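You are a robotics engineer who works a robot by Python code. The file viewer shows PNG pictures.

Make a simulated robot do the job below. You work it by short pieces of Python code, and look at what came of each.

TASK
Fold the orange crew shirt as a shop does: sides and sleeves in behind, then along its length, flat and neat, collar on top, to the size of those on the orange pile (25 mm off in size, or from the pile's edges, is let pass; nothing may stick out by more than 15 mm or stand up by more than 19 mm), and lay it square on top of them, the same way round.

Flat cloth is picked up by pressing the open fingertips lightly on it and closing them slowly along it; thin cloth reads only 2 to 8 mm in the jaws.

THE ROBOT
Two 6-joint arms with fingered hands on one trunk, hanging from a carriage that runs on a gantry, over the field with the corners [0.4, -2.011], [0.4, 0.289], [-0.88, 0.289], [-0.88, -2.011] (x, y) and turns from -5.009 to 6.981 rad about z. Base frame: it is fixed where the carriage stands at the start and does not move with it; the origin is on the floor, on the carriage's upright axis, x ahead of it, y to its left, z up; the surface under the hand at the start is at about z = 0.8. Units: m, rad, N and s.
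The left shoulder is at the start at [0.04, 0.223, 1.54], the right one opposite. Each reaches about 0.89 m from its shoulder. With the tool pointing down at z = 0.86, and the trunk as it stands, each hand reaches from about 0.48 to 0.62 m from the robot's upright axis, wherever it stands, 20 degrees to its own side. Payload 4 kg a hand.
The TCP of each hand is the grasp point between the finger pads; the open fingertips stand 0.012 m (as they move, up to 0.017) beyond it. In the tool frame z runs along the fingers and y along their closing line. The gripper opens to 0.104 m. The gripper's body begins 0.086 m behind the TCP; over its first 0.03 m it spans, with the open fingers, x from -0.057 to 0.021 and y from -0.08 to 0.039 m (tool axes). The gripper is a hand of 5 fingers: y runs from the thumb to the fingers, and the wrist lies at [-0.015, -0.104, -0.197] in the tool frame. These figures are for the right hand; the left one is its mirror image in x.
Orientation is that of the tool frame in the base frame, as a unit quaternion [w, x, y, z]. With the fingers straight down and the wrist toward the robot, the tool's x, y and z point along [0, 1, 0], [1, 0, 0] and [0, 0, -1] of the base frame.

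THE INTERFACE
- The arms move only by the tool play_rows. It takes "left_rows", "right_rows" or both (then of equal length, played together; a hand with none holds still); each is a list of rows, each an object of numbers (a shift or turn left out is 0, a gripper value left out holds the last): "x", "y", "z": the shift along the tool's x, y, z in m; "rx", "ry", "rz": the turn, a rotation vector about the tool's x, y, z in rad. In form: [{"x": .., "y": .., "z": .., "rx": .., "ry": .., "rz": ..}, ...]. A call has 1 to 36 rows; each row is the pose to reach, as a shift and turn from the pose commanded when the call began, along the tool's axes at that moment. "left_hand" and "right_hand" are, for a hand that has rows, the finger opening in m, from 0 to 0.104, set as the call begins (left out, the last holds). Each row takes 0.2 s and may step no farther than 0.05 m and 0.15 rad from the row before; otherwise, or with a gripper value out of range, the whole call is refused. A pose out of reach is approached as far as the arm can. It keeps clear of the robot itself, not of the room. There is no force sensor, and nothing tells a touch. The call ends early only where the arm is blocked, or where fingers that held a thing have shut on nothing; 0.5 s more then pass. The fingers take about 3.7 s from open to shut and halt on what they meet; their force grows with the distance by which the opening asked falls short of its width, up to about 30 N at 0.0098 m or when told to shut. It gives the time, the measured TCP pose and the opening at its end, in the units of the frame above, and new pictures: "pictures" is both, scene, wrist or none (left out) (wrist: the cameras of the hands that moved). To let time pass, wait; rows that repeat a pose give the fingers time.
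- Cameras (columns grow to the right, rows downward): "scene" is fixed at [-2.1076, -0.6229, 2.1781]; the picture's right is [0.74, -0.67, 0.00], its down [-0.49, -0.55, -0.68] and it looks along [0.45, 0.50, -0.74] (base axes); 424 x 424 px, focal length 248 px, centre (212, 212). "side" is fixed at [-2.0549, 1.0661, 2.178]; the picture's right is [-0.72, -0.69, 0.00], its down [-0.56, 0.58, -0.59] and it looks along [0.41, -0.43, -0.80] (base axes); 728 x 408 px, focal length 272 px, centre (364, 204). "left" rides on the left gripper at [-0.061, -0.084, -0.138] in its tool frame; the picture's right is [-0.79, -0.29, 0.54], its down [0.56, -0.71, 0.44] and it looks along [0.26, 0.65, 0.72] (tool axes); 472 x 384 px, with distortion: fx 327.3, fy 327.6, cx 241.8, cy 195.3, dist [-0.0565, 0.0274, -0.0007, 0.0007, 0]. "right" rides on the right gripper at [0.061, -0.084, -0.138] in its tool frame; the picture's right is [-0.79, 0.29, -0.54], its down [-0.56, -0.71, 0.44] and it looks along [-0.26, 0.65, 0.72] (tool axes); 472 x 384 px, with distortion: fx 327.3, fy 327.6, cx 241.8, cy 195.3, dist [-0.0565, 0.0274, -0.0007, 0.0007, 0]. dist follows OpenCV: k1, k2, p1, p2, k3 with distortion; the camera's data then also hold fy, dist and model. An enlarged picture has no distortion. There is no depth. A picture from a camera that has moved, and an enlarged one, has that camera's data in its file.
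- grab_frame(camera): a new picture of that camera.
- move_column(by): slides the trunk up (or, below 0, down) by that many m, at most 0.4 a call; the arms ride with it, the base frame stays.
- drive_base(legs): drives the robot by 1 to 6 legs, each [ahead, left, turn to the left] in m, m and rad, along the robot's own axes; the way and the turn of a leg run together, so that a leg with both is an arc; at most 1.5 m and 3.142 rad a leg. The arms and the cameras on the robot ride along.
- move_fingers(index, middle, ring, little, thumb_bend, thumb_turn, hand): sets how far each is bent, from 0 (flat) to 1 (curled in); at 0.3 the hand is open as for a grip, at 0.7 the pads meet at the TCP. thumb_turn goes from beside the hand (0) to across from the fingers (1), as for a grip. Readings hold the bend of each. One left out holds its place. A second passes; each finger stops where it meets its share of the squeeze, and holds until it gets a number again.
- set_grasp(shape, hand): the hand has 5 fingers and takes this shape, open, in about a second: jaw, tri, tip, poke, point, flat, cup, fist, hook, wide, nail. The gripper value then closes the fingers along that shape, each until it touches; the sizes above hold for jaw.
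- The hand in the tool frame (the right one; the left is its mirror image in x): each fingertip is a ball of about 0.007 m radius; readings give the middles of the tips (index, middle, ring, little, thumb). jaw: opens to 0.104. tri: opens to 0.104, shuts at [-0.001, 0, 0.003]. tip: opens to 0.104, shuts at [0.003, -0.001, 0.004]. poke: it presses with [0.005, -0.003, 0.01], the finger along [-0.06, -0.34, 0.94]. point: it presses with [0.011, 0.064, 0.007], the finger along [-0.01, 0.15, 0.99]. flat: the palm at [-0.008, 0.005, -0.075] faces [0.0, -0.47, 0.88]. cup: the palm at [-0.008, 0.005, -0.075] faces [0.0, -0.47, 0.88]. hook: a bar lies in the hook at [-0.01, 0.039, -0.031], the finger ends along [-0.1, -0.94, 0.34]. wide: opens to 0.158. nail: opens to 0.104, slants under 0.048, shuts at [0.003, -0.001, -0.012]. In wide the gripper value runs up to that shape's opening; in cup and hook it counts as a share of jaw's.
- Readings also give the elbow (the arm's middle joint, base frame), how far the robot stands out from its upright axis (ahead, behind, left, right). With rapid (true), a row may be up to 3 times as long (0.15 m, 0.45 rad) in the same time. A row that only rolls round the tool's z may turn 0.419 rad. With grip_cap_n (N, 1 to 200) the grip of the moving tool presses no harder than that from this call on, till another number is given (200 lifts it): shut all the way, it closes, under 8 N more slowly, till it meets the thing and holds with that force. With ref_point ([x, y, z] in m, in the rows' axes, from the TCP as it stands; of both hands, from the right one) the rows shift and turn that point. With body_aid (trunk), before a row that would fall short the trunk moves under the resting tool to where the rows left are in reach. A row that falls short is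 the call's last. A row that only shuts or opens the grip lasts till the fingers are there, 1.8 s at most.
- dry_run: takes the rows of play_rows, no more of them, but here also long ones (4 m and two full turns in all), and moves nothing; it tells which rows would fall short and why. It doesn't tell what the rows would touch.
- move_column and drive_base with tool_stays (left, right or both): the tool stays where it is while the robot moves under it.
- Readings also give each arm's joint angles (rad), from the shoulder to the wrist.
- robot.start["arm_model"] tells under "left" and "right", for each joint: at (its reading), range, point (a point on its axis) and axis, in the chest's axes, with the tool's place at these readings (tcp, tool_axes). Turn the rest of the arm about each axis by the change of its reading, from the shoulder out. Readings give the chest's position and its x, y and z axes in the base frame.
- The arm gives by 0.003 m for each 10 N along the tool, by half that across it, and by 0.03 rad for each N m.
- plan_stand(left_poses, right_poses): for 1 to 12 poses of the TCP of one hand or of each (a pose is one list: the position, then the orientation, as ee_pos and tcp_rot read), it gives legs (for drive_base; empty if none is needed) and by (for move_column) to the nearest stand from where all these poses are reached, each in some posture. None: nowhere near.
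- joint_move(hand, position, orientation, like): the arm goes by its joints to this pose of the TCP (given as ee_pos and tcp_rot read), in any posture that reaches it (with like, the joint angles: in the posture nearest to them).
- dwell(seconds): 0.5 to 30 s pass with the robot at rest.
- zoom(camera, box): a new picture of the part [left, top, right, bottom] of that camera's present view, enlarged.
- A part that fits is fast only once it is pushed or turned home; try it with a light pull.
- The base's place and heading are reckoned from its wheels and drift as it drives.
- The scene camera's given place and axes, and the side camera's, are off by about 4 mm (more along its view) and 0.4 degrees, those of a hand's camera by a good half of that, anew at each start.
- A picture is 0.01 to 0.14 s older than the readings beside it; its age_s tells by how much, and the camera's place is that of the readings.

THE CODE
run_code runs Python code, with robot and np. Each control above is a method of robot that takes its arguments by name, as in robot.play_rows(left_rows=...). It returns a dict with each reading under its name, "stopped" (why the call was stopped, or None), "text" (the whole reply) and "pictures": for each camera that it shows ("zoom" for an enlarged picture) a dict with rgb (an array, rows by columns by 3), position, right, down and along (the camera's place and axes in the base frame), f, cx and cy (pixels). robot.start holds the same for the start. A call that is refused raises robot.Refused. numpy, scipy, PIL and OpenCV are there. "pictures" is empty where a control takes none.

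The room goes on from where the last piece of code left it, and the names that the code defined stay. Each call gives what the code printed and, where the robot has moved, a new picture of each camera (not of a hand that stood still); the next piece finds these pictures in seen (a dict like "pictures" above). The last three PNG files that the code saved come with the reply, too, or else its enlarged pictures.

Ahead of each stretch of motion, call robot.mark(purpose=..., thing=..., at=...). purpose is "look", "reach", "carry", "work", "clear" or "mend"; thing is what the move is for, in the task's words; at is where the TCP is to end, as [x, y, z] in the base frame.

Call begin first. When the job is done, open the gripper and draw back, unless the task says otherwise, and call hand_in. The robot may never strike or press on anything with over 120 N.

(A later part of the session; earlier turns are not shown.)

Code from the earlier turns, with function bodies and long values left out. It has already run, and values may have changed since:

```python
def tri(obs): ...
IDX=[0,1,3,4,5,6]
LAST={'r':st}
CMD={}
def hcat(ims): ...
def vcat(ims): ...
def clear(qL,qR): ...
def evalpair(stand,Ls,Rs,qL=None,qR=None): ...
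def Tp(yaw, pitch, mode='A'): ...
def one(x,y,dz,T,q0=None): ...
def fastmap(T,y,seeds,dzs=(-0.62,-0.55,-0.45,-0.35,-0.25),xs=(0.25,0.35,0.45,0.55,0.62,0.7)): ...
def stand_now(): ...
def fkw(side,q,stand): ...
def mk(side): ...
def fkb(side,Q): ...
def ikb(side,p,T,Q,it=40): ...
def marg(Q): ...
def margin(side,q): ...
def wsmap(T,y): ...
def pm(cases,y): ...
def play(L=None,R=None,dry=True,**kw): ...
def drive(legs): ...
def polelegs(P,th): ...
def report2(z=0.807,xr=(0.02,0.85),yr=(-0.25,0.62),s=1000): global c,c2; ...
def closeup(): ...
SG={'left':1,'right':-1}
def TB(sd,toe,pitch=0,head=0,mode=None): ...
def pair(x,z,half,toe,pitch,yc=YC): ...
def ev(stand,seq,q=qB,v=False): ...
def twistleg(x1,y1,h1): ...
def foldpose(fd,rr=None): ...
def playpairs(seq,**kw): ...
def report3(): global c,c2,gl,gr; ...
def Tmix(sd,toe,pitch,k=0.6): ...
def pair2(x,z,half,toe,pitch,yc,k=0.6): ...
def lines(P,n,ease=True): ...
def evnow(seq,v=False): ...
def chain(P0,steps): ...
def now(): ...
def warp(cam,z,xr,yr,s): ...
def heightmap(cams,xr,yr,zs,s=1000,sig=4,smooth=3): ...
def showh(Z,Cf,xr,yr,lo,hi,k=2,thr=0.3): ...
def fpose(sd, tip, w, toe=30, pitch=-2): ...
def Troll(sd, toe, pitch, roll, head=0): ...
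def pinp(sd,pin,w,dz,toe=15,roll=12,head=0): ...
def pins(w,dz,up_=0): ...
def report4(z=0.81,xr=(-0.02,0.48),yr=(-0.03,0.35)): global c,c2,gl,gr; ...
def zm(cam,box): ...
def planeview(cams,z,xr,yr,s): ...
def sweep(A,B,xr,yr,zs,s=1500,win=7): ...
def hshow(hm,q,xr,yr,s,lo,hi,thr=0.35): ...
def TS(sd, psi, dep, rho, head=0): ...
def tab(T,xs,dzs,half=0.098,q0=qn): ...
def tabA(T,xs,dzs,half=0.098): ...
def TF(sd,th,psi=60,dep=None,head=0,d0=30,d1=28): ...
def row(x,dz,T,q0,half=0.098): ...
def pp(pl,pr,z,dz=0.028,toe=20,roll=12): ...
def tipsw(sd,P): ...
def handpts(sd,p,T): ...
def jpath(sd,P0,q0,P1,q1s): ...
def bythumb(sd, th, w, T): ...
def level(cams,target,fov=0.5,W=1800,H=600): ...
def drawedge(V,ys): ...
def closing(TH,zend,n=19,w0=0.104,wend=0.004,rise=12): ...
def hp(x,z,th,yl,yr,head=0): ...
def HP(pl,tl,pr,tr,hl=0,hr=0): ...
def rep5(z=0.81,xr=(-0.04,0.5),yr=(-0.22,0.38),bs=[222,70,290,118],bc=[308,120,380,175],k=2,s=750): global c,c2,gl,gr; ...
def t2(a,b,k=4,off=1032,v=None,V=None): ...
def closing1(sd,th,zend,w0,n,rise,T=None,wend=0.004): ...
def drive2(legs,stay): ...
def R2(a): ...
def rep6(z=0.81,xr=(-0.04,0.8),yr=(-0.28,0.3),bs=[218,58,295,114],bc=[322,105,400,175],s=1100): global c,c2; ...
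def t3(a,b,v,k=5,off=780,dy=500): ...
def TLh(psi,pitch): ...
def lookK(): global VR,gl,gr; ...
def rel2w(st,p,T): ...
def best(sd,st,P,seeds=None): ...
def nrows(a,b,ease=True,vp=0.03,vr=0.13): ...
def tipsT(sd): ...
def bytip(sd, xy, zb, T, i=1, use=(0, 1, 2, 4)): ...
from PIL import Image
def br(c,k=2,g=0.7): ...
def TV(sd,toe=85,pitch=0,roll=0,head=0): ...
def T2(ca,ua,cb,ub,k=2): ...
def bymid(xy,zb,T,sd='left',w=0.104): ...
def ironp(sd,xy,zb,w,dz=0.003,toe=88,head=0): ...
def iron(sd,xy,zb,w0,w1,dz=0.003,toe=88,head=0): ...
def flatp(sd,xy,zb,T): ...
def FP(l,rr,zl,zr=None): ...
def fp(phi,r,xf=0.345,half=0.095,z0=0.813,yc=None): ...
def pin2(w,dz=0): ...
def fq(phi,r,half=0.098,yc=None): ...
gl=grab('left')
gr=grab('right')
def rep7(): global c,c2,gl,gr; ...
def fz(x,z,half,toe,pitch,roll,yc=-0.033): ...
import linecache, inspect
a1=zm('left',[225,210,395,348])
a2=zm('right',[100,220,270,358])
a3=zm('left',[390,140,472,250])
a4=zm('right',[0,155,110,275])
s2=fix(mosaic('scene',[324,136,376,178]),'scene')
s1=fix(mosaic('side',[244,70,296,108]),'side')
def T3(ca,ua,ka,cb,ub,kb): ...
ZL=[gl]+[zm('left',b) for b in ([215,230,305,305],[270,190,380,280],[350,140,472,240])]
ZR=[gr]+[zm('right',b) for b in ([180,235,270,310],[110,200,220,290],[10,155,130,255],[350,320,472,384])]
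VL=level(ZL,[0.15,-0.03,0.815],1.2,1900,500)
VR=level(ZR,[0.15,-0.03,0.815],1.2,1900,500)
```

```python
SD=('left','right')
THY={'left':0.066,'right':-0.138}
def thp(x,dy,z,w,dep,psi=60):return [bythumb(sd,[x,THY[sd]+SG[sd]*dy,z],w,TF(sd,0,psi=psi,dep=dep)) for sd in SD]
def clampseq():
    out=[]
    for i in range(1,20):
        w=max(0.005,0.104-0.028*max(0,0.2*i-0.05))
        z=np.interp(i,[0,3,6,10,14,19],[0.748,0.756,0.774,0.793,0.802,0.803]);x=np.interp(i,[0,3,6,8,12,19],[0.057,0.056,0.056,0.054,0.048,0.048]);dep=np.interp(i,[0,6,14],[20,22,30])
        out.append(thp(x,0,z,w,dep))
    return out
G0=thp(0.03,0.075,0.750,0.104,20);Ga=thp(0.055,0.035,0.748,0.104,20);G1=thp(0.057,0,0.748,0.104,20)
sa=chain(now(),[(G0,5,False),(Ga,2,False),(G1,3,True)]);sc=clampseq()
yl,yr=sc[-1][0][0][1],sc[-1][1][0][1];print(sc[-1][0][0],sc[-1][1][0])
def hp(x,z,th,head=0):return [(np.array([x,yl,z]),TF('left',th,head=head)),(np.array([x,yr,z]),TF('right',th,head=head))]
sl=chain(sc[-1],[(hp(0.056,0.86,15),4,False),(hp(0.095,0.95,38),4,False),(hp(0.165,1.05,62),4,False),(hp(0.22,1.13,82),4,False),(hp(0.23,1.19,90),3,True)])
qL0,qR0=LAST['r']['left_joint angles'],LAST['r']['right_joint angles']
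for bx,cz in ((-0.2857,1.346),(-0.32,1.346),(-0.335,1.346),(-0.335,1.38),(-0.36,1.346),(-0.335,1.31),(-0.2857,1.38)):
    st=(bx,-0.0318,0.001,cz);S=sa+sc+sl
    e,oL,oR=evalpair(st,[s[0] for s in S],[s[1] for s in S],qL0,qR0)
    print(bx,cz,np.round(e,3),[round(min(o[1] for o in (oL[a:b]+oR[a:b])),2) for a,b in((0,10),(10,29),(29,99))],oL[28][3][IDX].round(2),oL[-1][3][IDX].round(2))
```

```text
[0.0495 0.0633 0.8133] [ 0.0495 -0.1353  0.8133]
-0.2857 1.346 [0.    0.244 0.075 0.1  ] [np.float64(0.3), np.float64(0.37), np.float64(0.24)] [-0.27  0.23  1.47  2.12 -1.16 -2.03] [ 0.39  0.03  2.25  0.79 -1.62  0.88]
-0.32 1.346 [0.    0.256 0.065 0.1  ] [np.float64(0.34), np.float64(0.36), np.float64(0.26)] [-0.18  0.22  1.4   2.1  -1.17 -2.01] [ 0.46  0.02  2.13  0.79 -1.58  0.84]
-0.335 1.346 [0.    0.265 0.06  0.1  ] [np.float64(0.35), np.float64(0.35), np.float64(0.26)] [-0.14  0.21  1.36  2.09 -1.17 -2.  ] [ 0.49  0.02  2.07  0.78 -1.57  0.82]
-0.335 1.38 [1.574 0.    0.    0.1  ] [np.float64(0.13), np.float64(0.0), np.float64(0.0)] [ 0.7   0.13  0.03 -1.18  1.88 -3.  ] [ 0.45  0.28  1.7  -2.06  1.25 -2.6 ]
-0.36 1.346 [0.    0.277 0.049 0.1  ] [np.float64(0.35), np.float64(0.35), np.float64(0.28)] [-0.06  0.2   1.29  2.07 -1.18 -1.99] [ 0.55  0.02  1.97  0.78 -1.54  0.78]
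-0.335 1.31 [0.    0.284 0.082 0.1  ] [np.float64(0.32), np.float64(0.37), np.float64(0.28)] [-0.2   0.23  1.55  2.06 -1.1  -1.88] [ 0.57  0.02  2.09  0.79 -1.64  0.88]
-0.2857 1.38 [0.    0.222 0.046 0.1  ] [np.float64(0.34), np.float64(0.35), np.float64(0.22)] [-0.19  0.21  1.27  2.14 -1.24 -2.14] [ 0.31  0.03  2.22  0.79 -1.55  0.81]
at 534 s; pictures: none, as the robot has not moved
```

```python
st=stand_now();S=sa+sc+sl
e,oL,oR=evalpair(st,[s[0] for s in S],[s[1] for s in S],qL0,qR0);qLh,qRh=oL[-1][3],oR[-1][3]
HALF=(yl-yr)/2
def rp(rel,z,th,**k):return [(np.array([rel,SG[sd]*HALF,z]),TF(sd,th,**k)) for sd in SD]
for cz in (1.346,1.38,1.42):
  for r0 in (0.36,0.40,0.44,0.48):
    S=chain(rp(0.515,1.19,90),[(rp(r0,1.19,90),4,False),(rp(r0,1.15,92),2,False),(rp(r0+0.055,1.105,100),3,False),(rp(r0+0.125,1.05,110),3,False),(rp(r0+0.19,0.985,122),3,False)])
    e,oL,oR=evalpair((0,0,0,cz),[s[0] for s in S],[s[1] for s in S],qLh,qRh)
    txt='cz %.2f r0 %.2f '%(cz,r0)+str(np.round(e,3))
    for r1 in (0.48,0.52,0.56):
        S2=chain(S[-1],[(rp(r1-0.107,0.985,122),4,False),(rp(r1-0.047,0.92,142),4,False),(rp(r1-0.012,0.875,160),3,False),(rp(r1,0.857,170),3,False)])
        e2,o2,_=evalpair((0,0,0,cz),[s[0] for s in S2],[s[1] for s in S2],oL[-1][3],oR[-1][3]);txt+=' | %.2f '%r1+str(np.round(e2,3))
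    print(txt)
```

```text
cz 1.35 r0 0.36 [0.138 0.    0.059 0.127] | 0.48 [ 0.    -0.019  0.074  0.124] | 0.52 [0.    0.012 0.085 0.124] | 0.56 [0.    0.038 0.086 0.124]
cz 1.35 r0 0.40 [0.066 0.    0.06  0.127] | 0.48 [ 0.    -0.019  0.074  0.124] | 0.52 [0.    0.012 0.085 0.124] | 0.56 [0.    0.038 0.086 0.124]
cz 1.35 r0 0.44 [0.002 0.    0.06  0.127] | 0.48 [ 0.    -0.019  0.074  0.124] | 0.52 [0.    0.012 0.085 0.124] | 0.56 [0.    0.038 0.086 0.124]
cz 1.35 r0 0.48 [0.    0.131 0.075 0.127] | 0.48 [ 0.    -0.019  0.074  0.124] | 0.52 [0.    0.012 0.085 0.124] | 0.56 [0.    0.038 0.086 0.124]
cz 1.38 r0 0.36 [0.114 0.    0.062 0.127] | 0.48 [0.    0.003 0.086 0.124] | 0.52 [0.    0.028 0.096 0.124] | 0.56 [0.    0.05  0.068 0.124]
cz 1.38 r0 0.40 [0.047 0.    0.062 0.127] | 0.48 [0.    0.003 0.085 0.124] | 0.52 [0.    0.028 0.096 0.124] | 0.56 [0.    0.05  0.068 0.124]
cz 1.38 r0 0.44 [0.    0.03  0.065 0.127] | 0.48 [0.    0.003 0.085 0.124] | 0.52 [0.    0.028 0.096 0.124] | 0.56 [0.    0.05  0.068 0.124]
cz 1.38 r0 0.48 [0.    0.163 0.08  0.127] | 0.48 [0.    0.003 0.085 0.124] | 0.52 [0.    0.028 0.096 0.124] | 0.56 [0.    0.05  0.068 0.124]
cz 1.42 r0 0.36 [0.079 0.    0.064 0.127] | 0.48 [0.    0.026 0.099 0.124] | 0.52 [0.    0.046 0.081 0.124] | 0.56 [0.    0.064 0.033 0.124]
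cz 1.42 r0 0.40 [0.018 0.    0.064 0.127] | 0.48 [0.    0.026 0.099 0.124] | 0.52 [0.    0.046 0.081 0.124] | 0.56 [0.    0.064 0.033 0.124]
cz 1.42 r0 0.44 [0.    0.084 0.073 0.127] | 0.48 [0.    0.026 0.099 0.124] | 0.52 [0.    0.046 0.081 0.124] | 0.56 [0.    0.064 0.033 0.124]
cz 1.42 r0 0.48 [0.    0.166 0.087 0.127] | 0.48 [0.    0.026 0.099 0.124] | 0.52 [0.    0.046 0.081 0.124] | 0.56 [0.    0.064 0.033 0.124]
at 534 s; pictures: none, as the robot has not moved
```

```python
for cz in (1.38,1.40):
  for r1 in (0.52,0.56):
    for th,d1,psi in((170,28,60),(165,25,60),(160,25,60),(170,22,60),(165,22,66),(165,25,54),(175,20,60)):
        S=chain(rp(0.515,1.19,90),[(rp(0.48,1.15,92),3,False),(rp(0.6,1.05,110),4,False),(rp(r1-0.107,0.985,122,d1=d1),4,False),(rp(r1-0.047,0.92,142,d1=d1,psi=psi),4,False),(rp(r1,0.857,th,d1=d1,psi=psi),5,False)])
        e,oL,oR=evalpair((0,0,0,cz),[s[0] for s in S],[s[1] for s in S],qLh,qRh)
        p,T=S[-1][0]
        # lowest points of the closed hand: finger joints and body
        L=np.array([[-0.006,0.007,0.004],[0.01,0.007,0.004],[0.026,0.008,0],[0.045,0.009,-0.012],[0.057,0.039,-0.086],[-0.021,0.039,-0.086],[0.05,0.04,-0.045],[-0.01,0.045,-0.04]])
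        print(cz,r1,th,d1,psi,np.round(e,3),oL[-1][3][IDX].round(2),((L@T.T)[:,2]).round(3))
```

```text
1.38 0.52 170 28 60 [0.    0.028 0.087 0.124] [ 0.48 -0.13  1.12  0.27 -1.63  1.09] [-0.007 -0.009 -0.011 -0.008  0.005  0.017 -0.017 -0.015]
1.38 0.52 165 25 60 [0.    0.054 0.087 0.125] [ 0.45 -0.11  1.16  0.33 -1.6   1.05] [-0.007 -0.01  -0.012 -0.011 -0.001  0.017 -0.021 -0.015]
1.38 0.52 160 25 60 [0.    0.054 0.087 0.125] [ 0.4  -0.11  1.24  0.34 -1.55  1.01] [-0.006 -0.011 -0.014 -0.014 -0.002  0.021 -0.023 -0.011]
1.38 0.52 170 22 60 [0.    0.079 0.086 0.126] [ 0.53 -0.09  1.02  0.4  -1.64  1.06] [-0.007 -0.009 -0.011 -0.009 -0.005  0.007 -0.023 -0.02 ]
1.38 0.52 165 22 66 [0.    0.091 0.087 0.125] [ 0.42 -0.08  1.19  0.43 -1.58  1.13] [-0.006 -0.01  -0.013 -0.013 -0.009  0.01  -0.026 -0.019]
1.38 0.52 165 25 54 [0.    0.033 0.087 0.126] [ 0.49 -0.12  1.1   0.3  -1.62  0.96] [-0.007 -0.01  -0.012 -0.01   0.002  0.018 -0.019 -0.013]
1.38 0.52 175 20 60 [0.    0.095 0.065 0.126] [ 0.62 -0.07  0.85  0.45 -1.66  1.07] [-0.008 -0.009 -0.009 -0.007 -0.008 -0.002 -0.024 -0.026]
1.38 0.56 170 28 60 [0.    0.05  0.068 0.124] [ 0.65 -0.11  0.84  0.29 -1.52  1.06] [-0.007 -0.009 -0.011 -0.008  0.005  0.017 -0.017 -0.015]
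1.38 0.56 165 25 60 [0.    0.073 0.075 0.125] [ 0.61 -0.1   0.9   0.35 -1.5   1.02] [-0.007 -0.01  -0.012 -0.011 -0.001  0.017 -0.021 -0.015]
1.38 0.56 160 25 60 [0.    0.073 0.087 0.125] [ 0.54 -0.1   1.01  0.36 -1.47  0.99] [-0.006 -0.011 -0.014 -0.014 -0.002  0.021 -0.023 -0.011]
1.38 0.56 170 22 60 [0.    0.095 0.046 0.126] [ 0.73 -0.08  0.67  0.42 -1.5   1.01] [-0.007 -0.009 -0.011 -0.009 -0.005  0.007 -0.023 -0.02 ]
1.38 0.56 165 22 66 [0.    0.105 0.076 0.125] [ 0.58 -0.07  0.93  0.44 -1.49  1.09] [-0.006 -0.01  -0.013 -0.013 -0.009  0.01  -0.026 -0.019]
1.38 0.56 165 25 54 [0.    0.054 0.064 0.126] [ 0.67 -0.11  0.8   0.32 -1.5   0.93] [-0.007 -0.01  -0.012 -0.01   0.002  0.018 -0.019 -0.013]
1.38 0.56 175 20 60 [0.006 0.108 0.013 0.126] [ 0.98 -0.06  0.16  0.48 -1.36  0.93] [-0.008 -0.009 -0.009 -0.007 -0.008 -0.002 -0.024 -0.026]
1.4 0.52 170 28 60 [0.    0.037 0.091 0.124] [ 0.49 -0.12  1.03  0.28 -1.56  1.07] [-0.007 -0.009 -0.011 -0.008  0.005  0.017 -0.017 -0.015]
1.4 0.52 165 25 60 [0.    0.062 0.091 0.125] [ 0.46 -0.11  1.08  0.34 -1.53  1.02] [-0.007 -0.01  -0.012 -0.011 -0.001  0.017 -0.021 -0.015]
1.4 0.52 160 25 60 [0.    0.062 0.091 0.125] [ 0.41 -0.11  1.16  0.34 -1.49  0.99] [-0.006 -0.011 -0.014 -0.014 -0.002  0.021 -0.023 -0.011]
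1.4 0.52 170 22 60 [0.    0.085 0.075 0.126] [ 0.55 -0.08  0.92  0.4  -1.57  1.03] [-0.007 -0.009 -0.011 -0.009 -0.005  0.007 -0.023 -0.02 ]
1.4 0.52 165 22 66 [0.    0.097 0.091 0.125] [ 0.43 -0.08  1.11  0.43 -1.51  1.1 ] [-0.006 -0.01  -0.013 -0.013 -0.009  0.01  -0.026 -0.019]
1.4 0.52 165 25 54 [0.    0.041 0.088 0.126] [ 0.51 -0.12  1.01  0.3  -1.55  0.93] [-0.007 -0.01  -0.012 -0.01   0.002  0.018 -0.019 -0.013]
1.4 0.52 175 20 60 [0.    0.1   0.05  0.126] [ 0.66 -0.07  0.72  0.45 -1.57  1.03] [-0.008 -0.009 -0.009 -0.007 -0.008 -0.002 -0.024 -0.026]
1.4 0.56 170 28 60 [0.    0.057 0.054 0.124] [ 0.68 -0.11  0.71  0.3  -1.43  1.04] [-0.007 -0.009 -0.011 -0.008  0.005  0.017 -0.017 -0.015]
1.4 0.56 165 25 60 [0.    0.079 0.062 0.125] [ 0.64 -0.09  0.79  0.36 -1.42  0.99] [-0.007 -0.01  -0.012 -0.011 -0.001  0.017 -0.021 -0.015]
1.4 0.56 160 25 60 [0.    0.079 0.076 0.125] [ 0.56 -0.09  0.91  0.36 -1.39  0.97] [-0.006 -0.011 -0.014 -0.014 -0.002  0.021 -0.023 -0.011]
1.4 0.56 170 22 60 [0.    0.099 0.02  0.126] [ 0.81 -0.07  0.44  0.43 -1.37  0.95] [-0.007 -0.009 -0.011 -0.009 -0.005  0.007 -0.023 -0.02 ]
1.4 0.56 165 22 66 [0.    0.11  0.063 0.125] [ 0.61 -0.07  0.82  0.45 -1.41  1.05] [-0.006 -0.01  -0.013 -0.013 -0.009  0.01  -0.026 -0.019]
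1.4 0.56 165 25 54 [0.    0.06  0.048 0.126] [ 0.7  -0.1   0.67  0.33 -1.41  0.9 ] [-0.007 -0.01  -0.012 -0.01   0.002  0.018 -0.019 -0.013]
1.4 0.56 175 20 60 [0.019 0.026 0.022 0.126] [ 1.   -0.06  0.06  0.48 -1.29  0.9 ] [-0.008 -0.009 -0.009 -0.007 -0.008 -0.002 -0.024 -0.026]
at 534 s; pictures: none, as the robot has not moved
```

```python
sa=chain(now(),[(G0,6,False),(Ga,2,False),(G1,3,True)])
oL,oR=evnow(sa+sc);assert min(o[2] for o in oL+oR)>0.04 and max(o[0] for o in oL+oR)<0.001
print(handpts('left',*G1[0]).round(3))
robot.mark(purpose='reach',thing='orange crew shirt, shoulders and hem',at=sc[-1][0][0].tolist())
r=playpairs(sa,lh=0.104,rh=0.104)
print(tipsT('left').round(3),tipsT('right').round(3))
rep7()
```

```text
err 0.0001 margin 0.29 sv 0.074 clear 0.100
[[ 0.071  0.019  0.856]
 [ 0.106  0.043  0.858]
 [ 0.118  0.07   0.861]
 [ 0.058  0.064  0.741]
 [-0.066  0.157  0.774]
 [ 0.055  0.184  0.764]
 [ 0.075  0.149  0.876]
 [ 0.008  0.11   0.876]
 [-0.031  0.249  0.775]]
t 537.0 stopped None chest [-0.2857, -0.0318, 1.3463] base [-0.2865, -0.0308, 0.004]
  left [0.0669 0.0506 0.805 ] dev [ 0.8  0.3 -0.2] rot [ 0.011 -0.002  0.003] w 0.0964 bend [0.32, 0.3, 0.3, 0.3, 0.35, 0.98] tipz [0.8478 0.8521 0.8532 0.8571 0.7424]
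  right [ 0.0661 -0.1204  0.8066] dev [0.  1.9 1.4] rot [-0.     0.005 -0.009] w 0.0975 bend [0.3, 0.3, 0.3, 0.33, 0.35, 0.98] tipz [0.8534 0.8536 0.8543 0.8545 0.7429]
[[-0.01   0.055  0.005]
 [ 0.01   0.059  0.004]
 [ 0.03   0.059  0.   ]
 [ 0.055  0.056 -0.018]
 [ 0.    -0.059  0.001]] [[ 0.011  0.058  0.003]
 [-0.01   0.059  0.004]
 [-0.031  0.059  0.002]
 [-0.054  0.052 -0.017]
 [-0.    -0.06   0.001]]
at 540 s; pictures: scene, right, left, side, a.png, b.png
```

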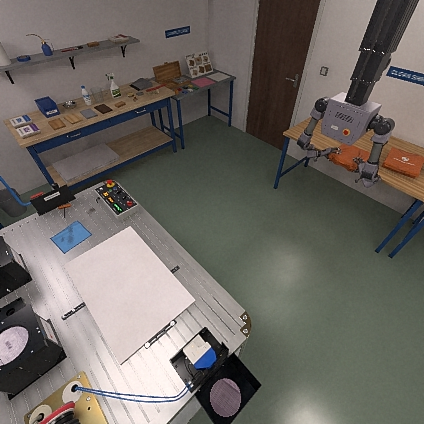

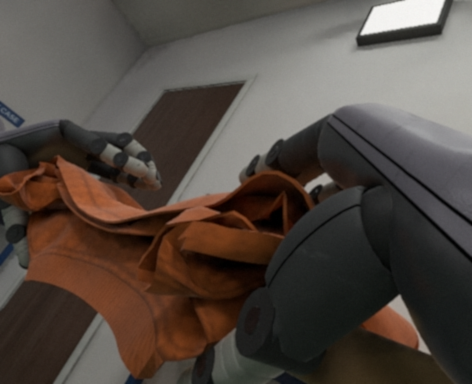

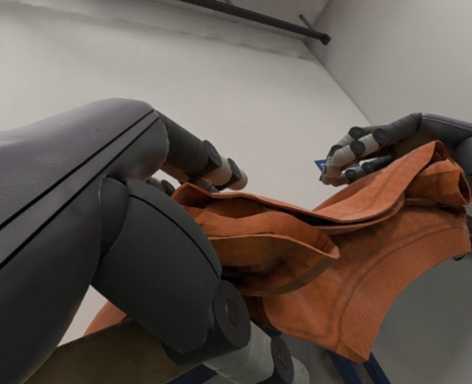

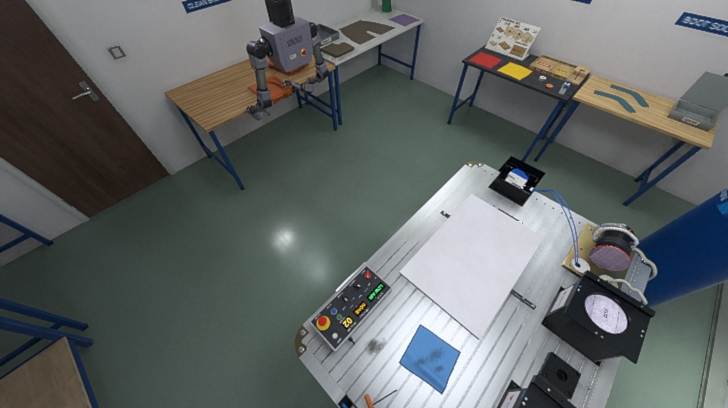

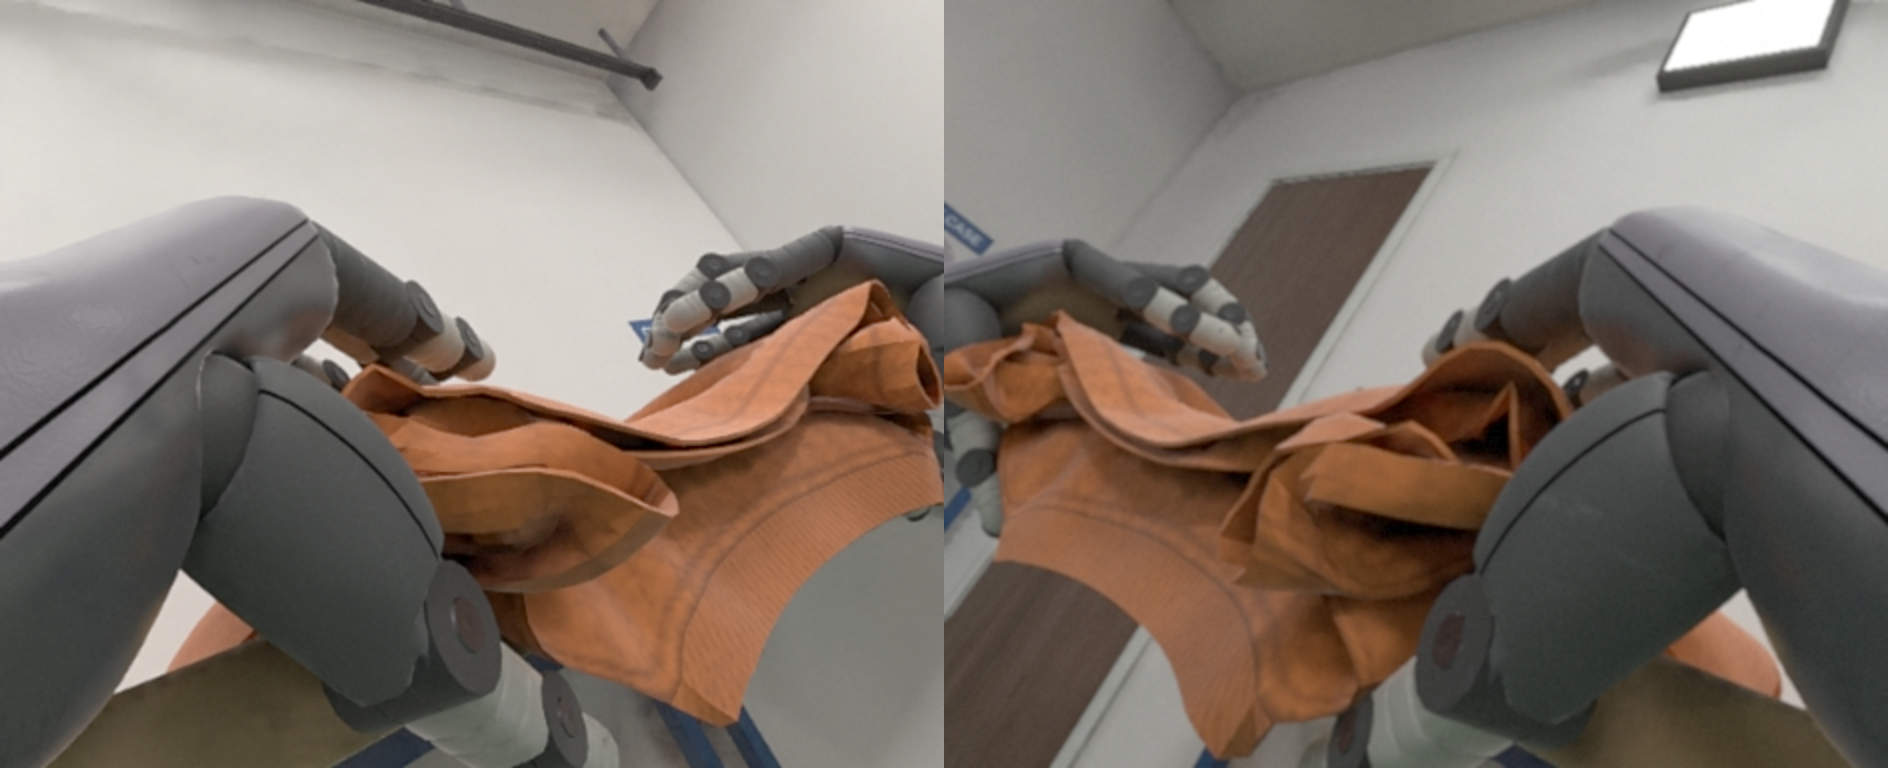

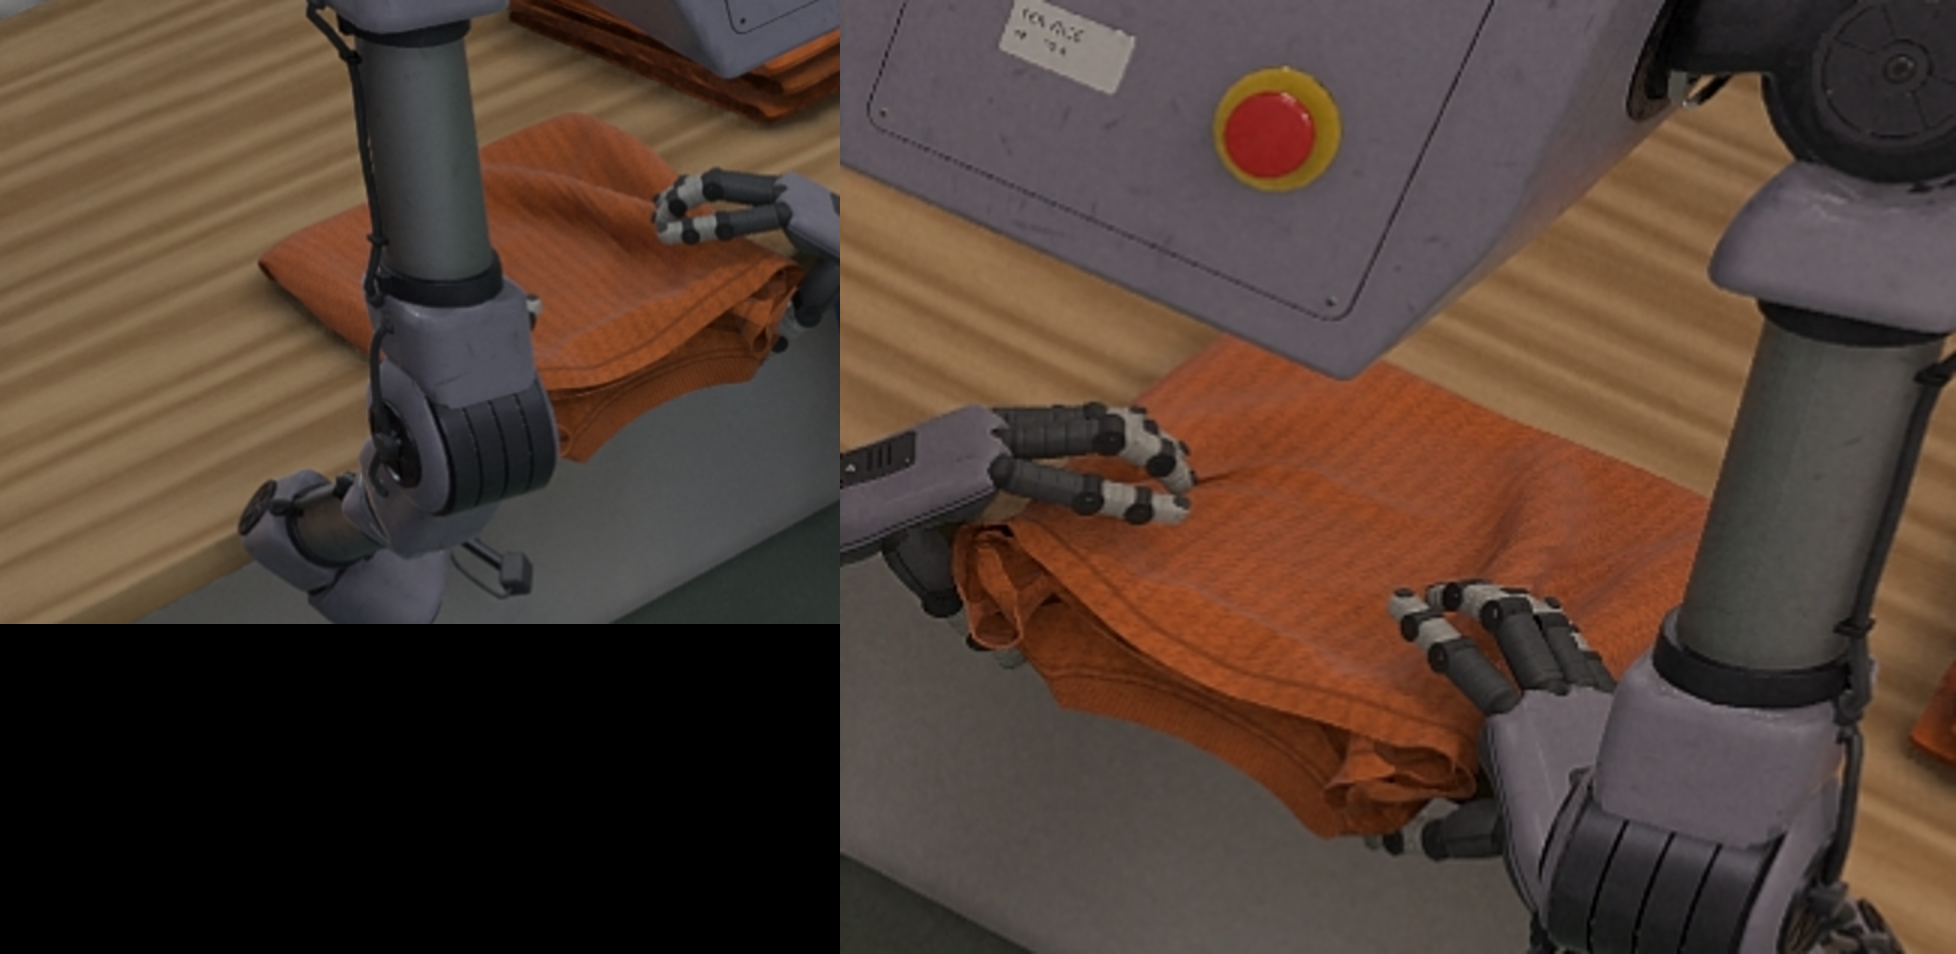

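```python
a1=zm('left',[215,245,385,384]);a2=zm('right',[120,245,290,384])
hcat([br(a1),br(a2)]).save('a.png')
a3=zm('left',[372,150,472,272]);a4=zm('right',[0,160,100,282])
hcat([br(a3),br(a4)]).save('b.png')
print(handpts('left',*sc[-1][0]).round(3));print(handpts('left',*sc[8][0]).round(3))
```

```text
[[ 0.059  0.025  0.859]
 [ 0.094  0.048  0.861]
 [ 0.106  0.075  0.866]
 [ 0.036  0.087  0.753]
 [-0.084  0.173  0.81 ]
 [ 0.036  0.201  0.794]
 [ 0.065  0.15   0.897]
 [-0.002  0.111  0.897]
 [-0.049  0.264  0.822]]
[[ 0.066  0.02   0.87 ]
 [ 0.101  0.043  0.872]
 [ 0.113  0.071  0.876]
 [ 0.048  0.074  0.759]
 [-0.074  0.164  0.804]
 [ 0.046  0.191  0.791]
 [ 0.071  0.148  0.899]
 [ 0.004  0.109  0.899]
 [-0.039  0.255  0.81 ]]
at 544 s; pictures: a.png, b.png
```

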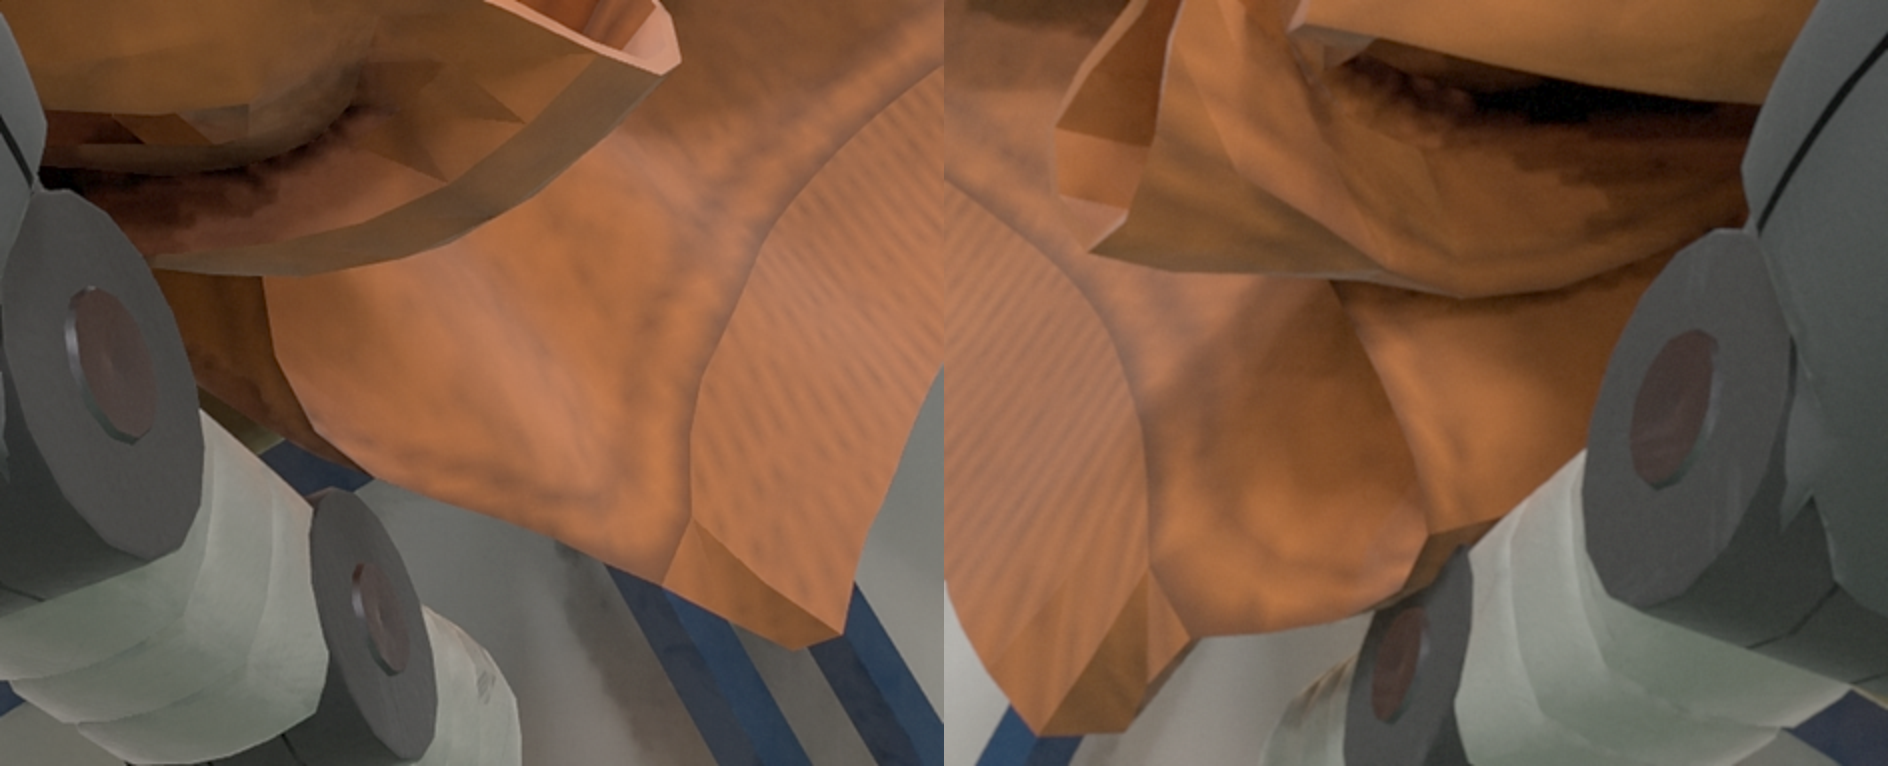

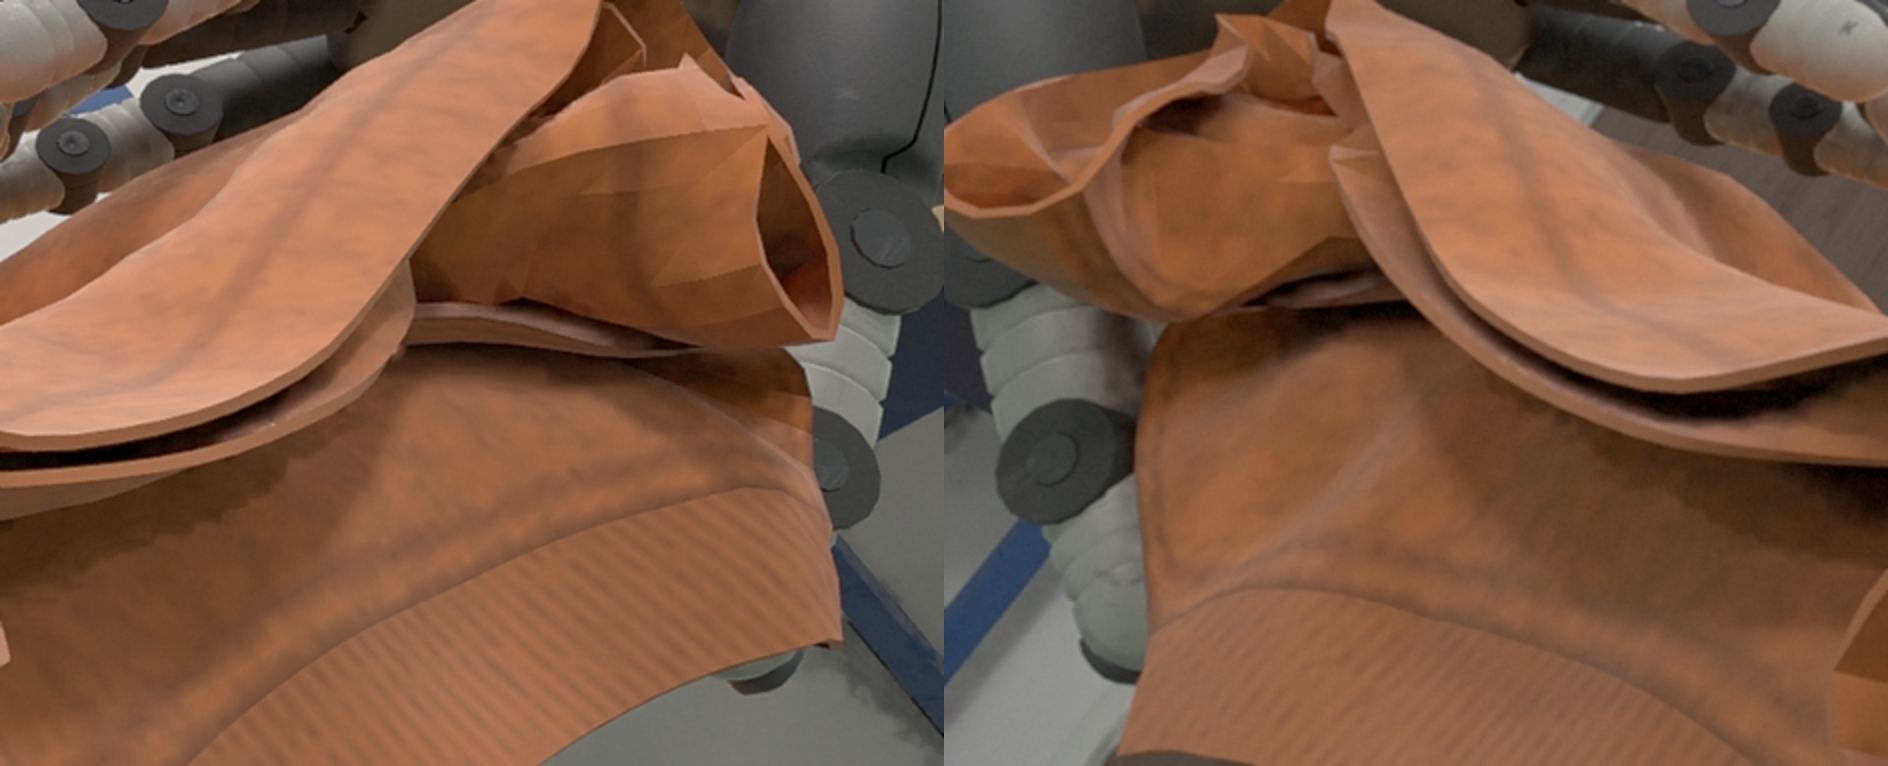

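```python
def clampseq():
    out=[]
    for i in range(1,20):
        w=max(0.005,0.104-0.028*max(0,0.2*i-0.05))
        z=np.interp(i,[0,3,6,10,14,19],[0.748,0.758,0.776,0.794,0.802,0.803]);x=np.interp(i,[0,3,6,9,13,19],[0.057,0.056,0.053,0.049,0.045,0.045]);dep=np.interp(i,[0,6,14],[20,22,30])
        out.append(thp(x,0,z,w,dep))
    return out
sc=clampseq();oL,oR=evnow(sc);assert min(o[2] for o in oL+oR)>0.04 and max(o[0] for o in oL+oR)<0.001
r=playpairs(sc,lh=0.0,rh=0.0,grip_cap_n=25)
print(tipsT('left').round(3),tipsT('right').round(3))
rep7()
```

```text
err 0.0000 margin 0.37 sv 0.078 clear 0.101
t 550.6 stopped None chest [-0.285, -0.0319, 1.3465] base [-0.2865, -0.0308, 0.004]
  left [0.0484 0.0636 0.8145] dev [1.9 0.3 1.2] rot [ 0.002 -0.006 -0.001] w 0.0 bend [0.68, 0.7, 0.7, 0.72, 0.7, 1.0] tipz [0.8095 0.81   0.8103 0.8148 0.7936]
  right [ 0.0479 -0.132   0.8166] dev [1.4 3.3 3.3] rot [ 0.003 -0.    -0.004] w 0.0 bend [0.69, 0.7, 0.69, 0.72, 0.69, 1.0] tipz [0.8106 0.812  0.8138 0.8162 0.7931]
[[-0.006  0.005  0.005]
 [ 0.01   0.006  0.005]
 [ 0.026  0.004  0.002]
 [ 0.043  0.001 -0.012]
 [ 0.    -0.014  0.004]] [[ 0.006  0.003  0.003]
 [-0.01   0.006  0.005]
 [-0.026  0.006  0.003]
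 [-0.043  0.001 -0.012]
 [-0.001 -0.016  0.004]]
at 551 s; pictures: scene, right, left, side, a.png, b.png
```

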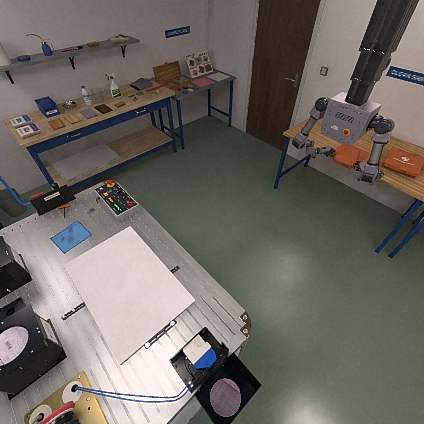

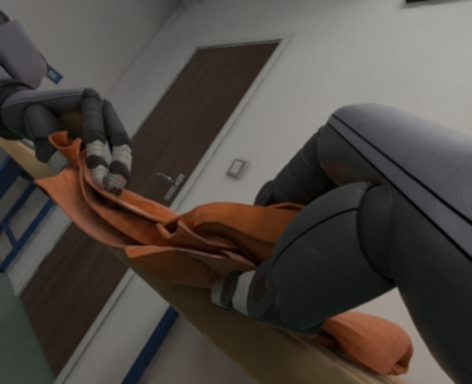

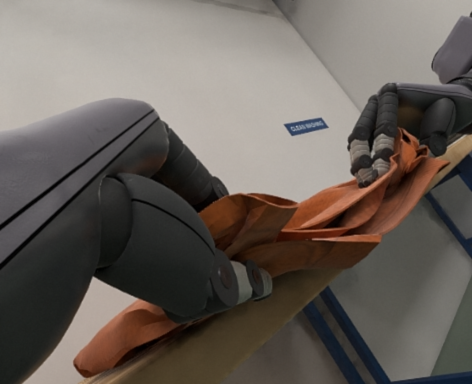

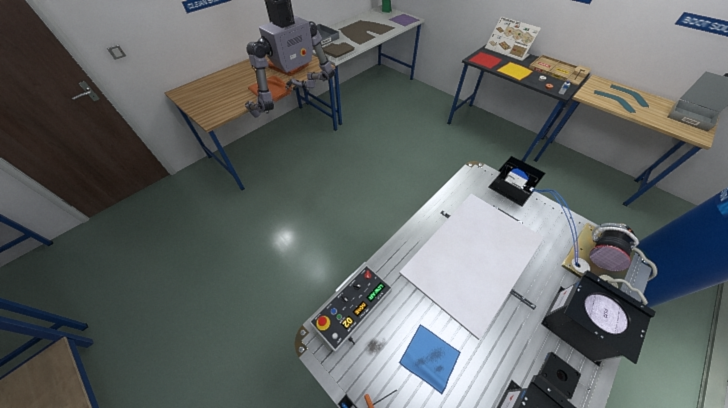

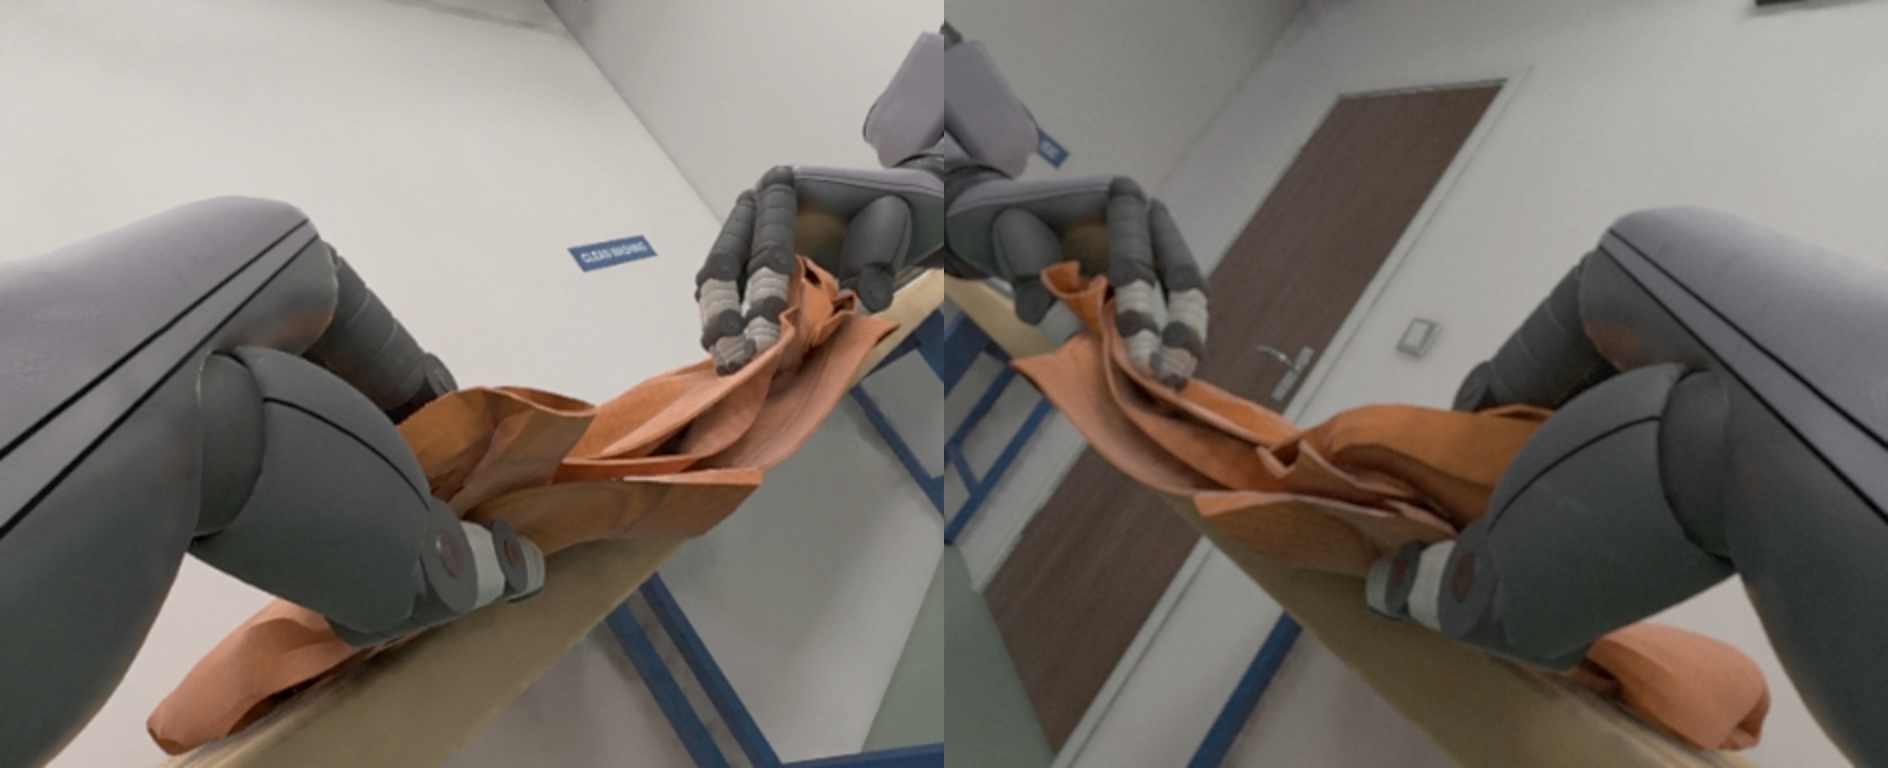

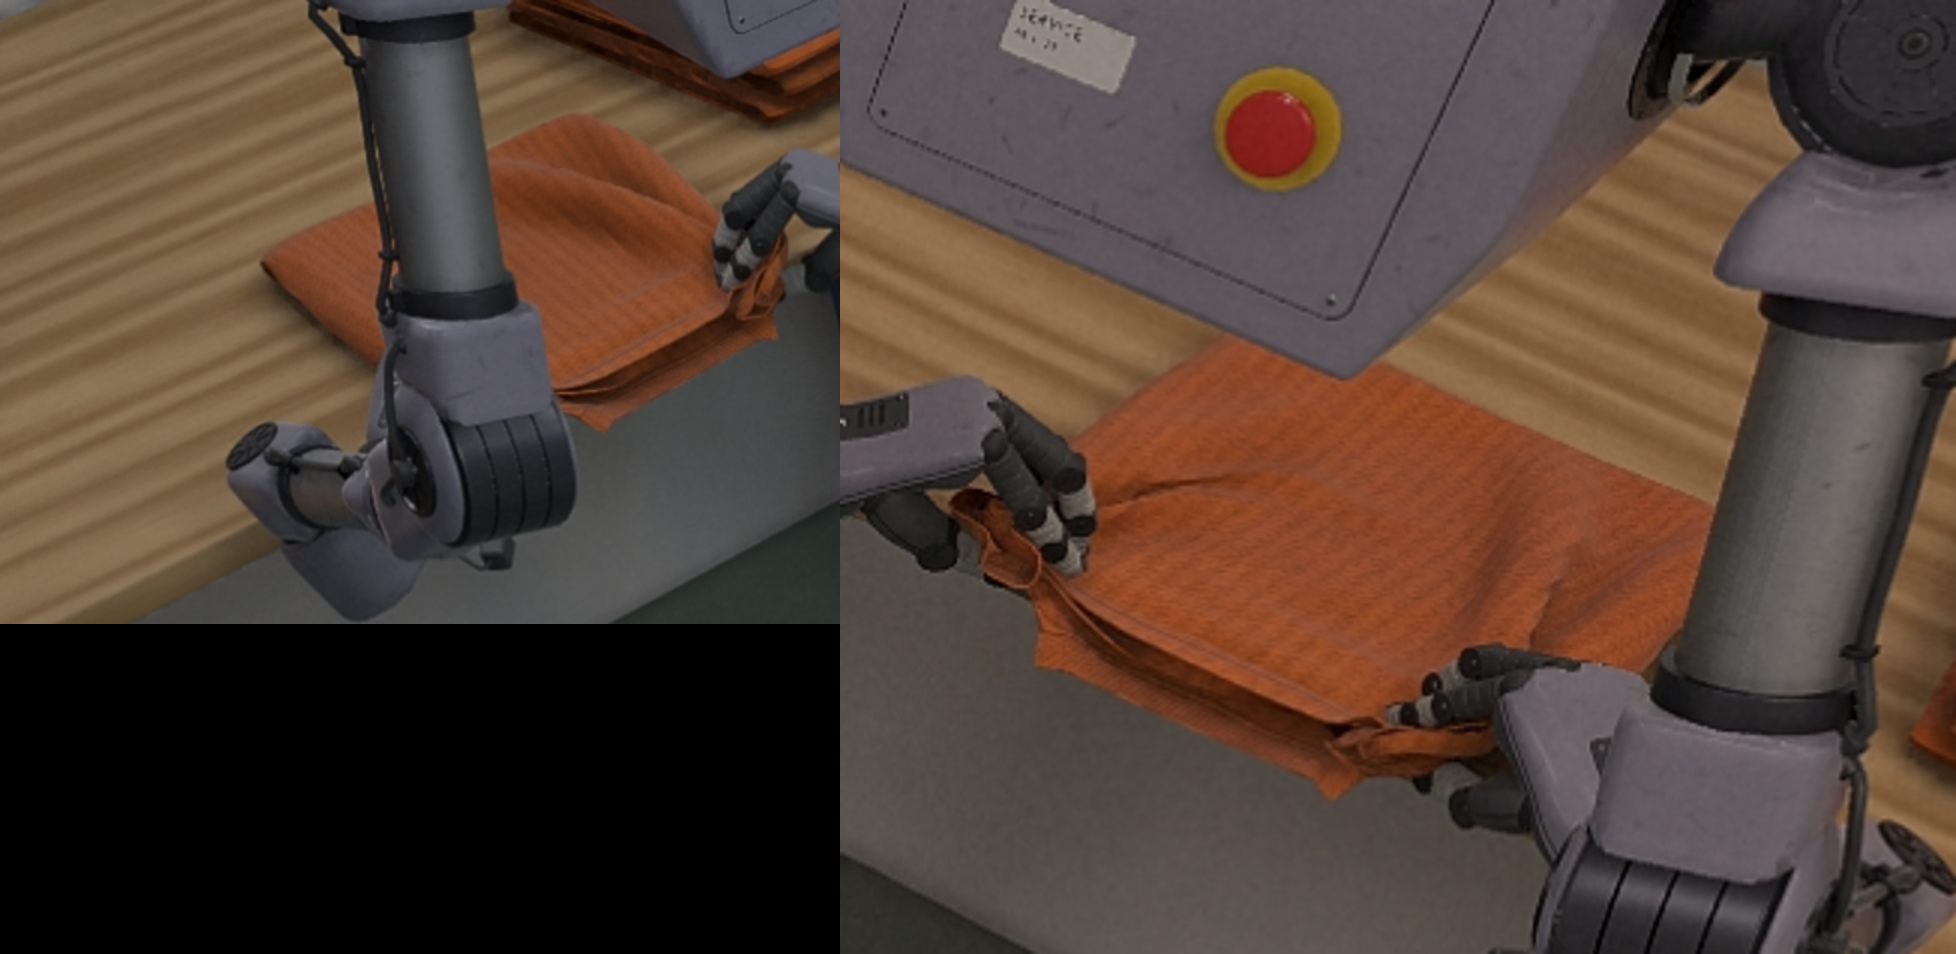

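```python
yl,yr=CMD['left'][0][1],CMD['right'][0][1];HALF=(yl-yr)/2;YC=(yl+yr)/2;print(HALF,YC)
def hp(x,z,th,dh=0.0):return [(np.array([x,yl+dh,z]),TF('left',th)),(np.array([x,yr-dh,z]),TF('right',th))]
seq=chain(now(),[(hp(0.056,0.86,13,0.001),4,False),(hp(0.075,0.905,26,0.002),3,True)])
oL,oR=evnow(seq);assert min(o[2] for o in oL+oR)>0.04 and max(o[0] for o in oL+oR)<0.001
robot.mark(purpose='carry',thing='orange crew shirt, onto the orange pile',at=[0.52,-0.29,0.857])
r=playpairs(seq)
rep7()
```

```text
0.0993283666301317 -0.036000000000000004
err 0.0000 margin 0.43 sv 0.085 clear 0.124
t 552.9 stopped None chest [-0.2855, -0.032, 1.3463] base [-0.2865, -0.0308, 0.004]
  left [0.0758 0.0645 0.9053] dev [ 0.8 -0.8  0.3] rot [ 0.008 -0.002  0.002] w 0.0 bend [0.68, 0.7, 0.71, 0.72, 0.69, 1.0] tipz [0.9015 0.8956 0.8875 0.8905 0.8879]
  right [ 0.0757 -0.1351  0.907 ] dev [0.7 2.2 2. ] rot [ 0.001  0.005 -0.008] w 0.0 bend [0.68, 0.7, 0.71, 0.72, 0.67, 1.0] tipz [0.9033 0.8969 0.8919 0.8913 0.8858]
at 553 s; pictures: scene, right, left, side, a.png, b.png
```

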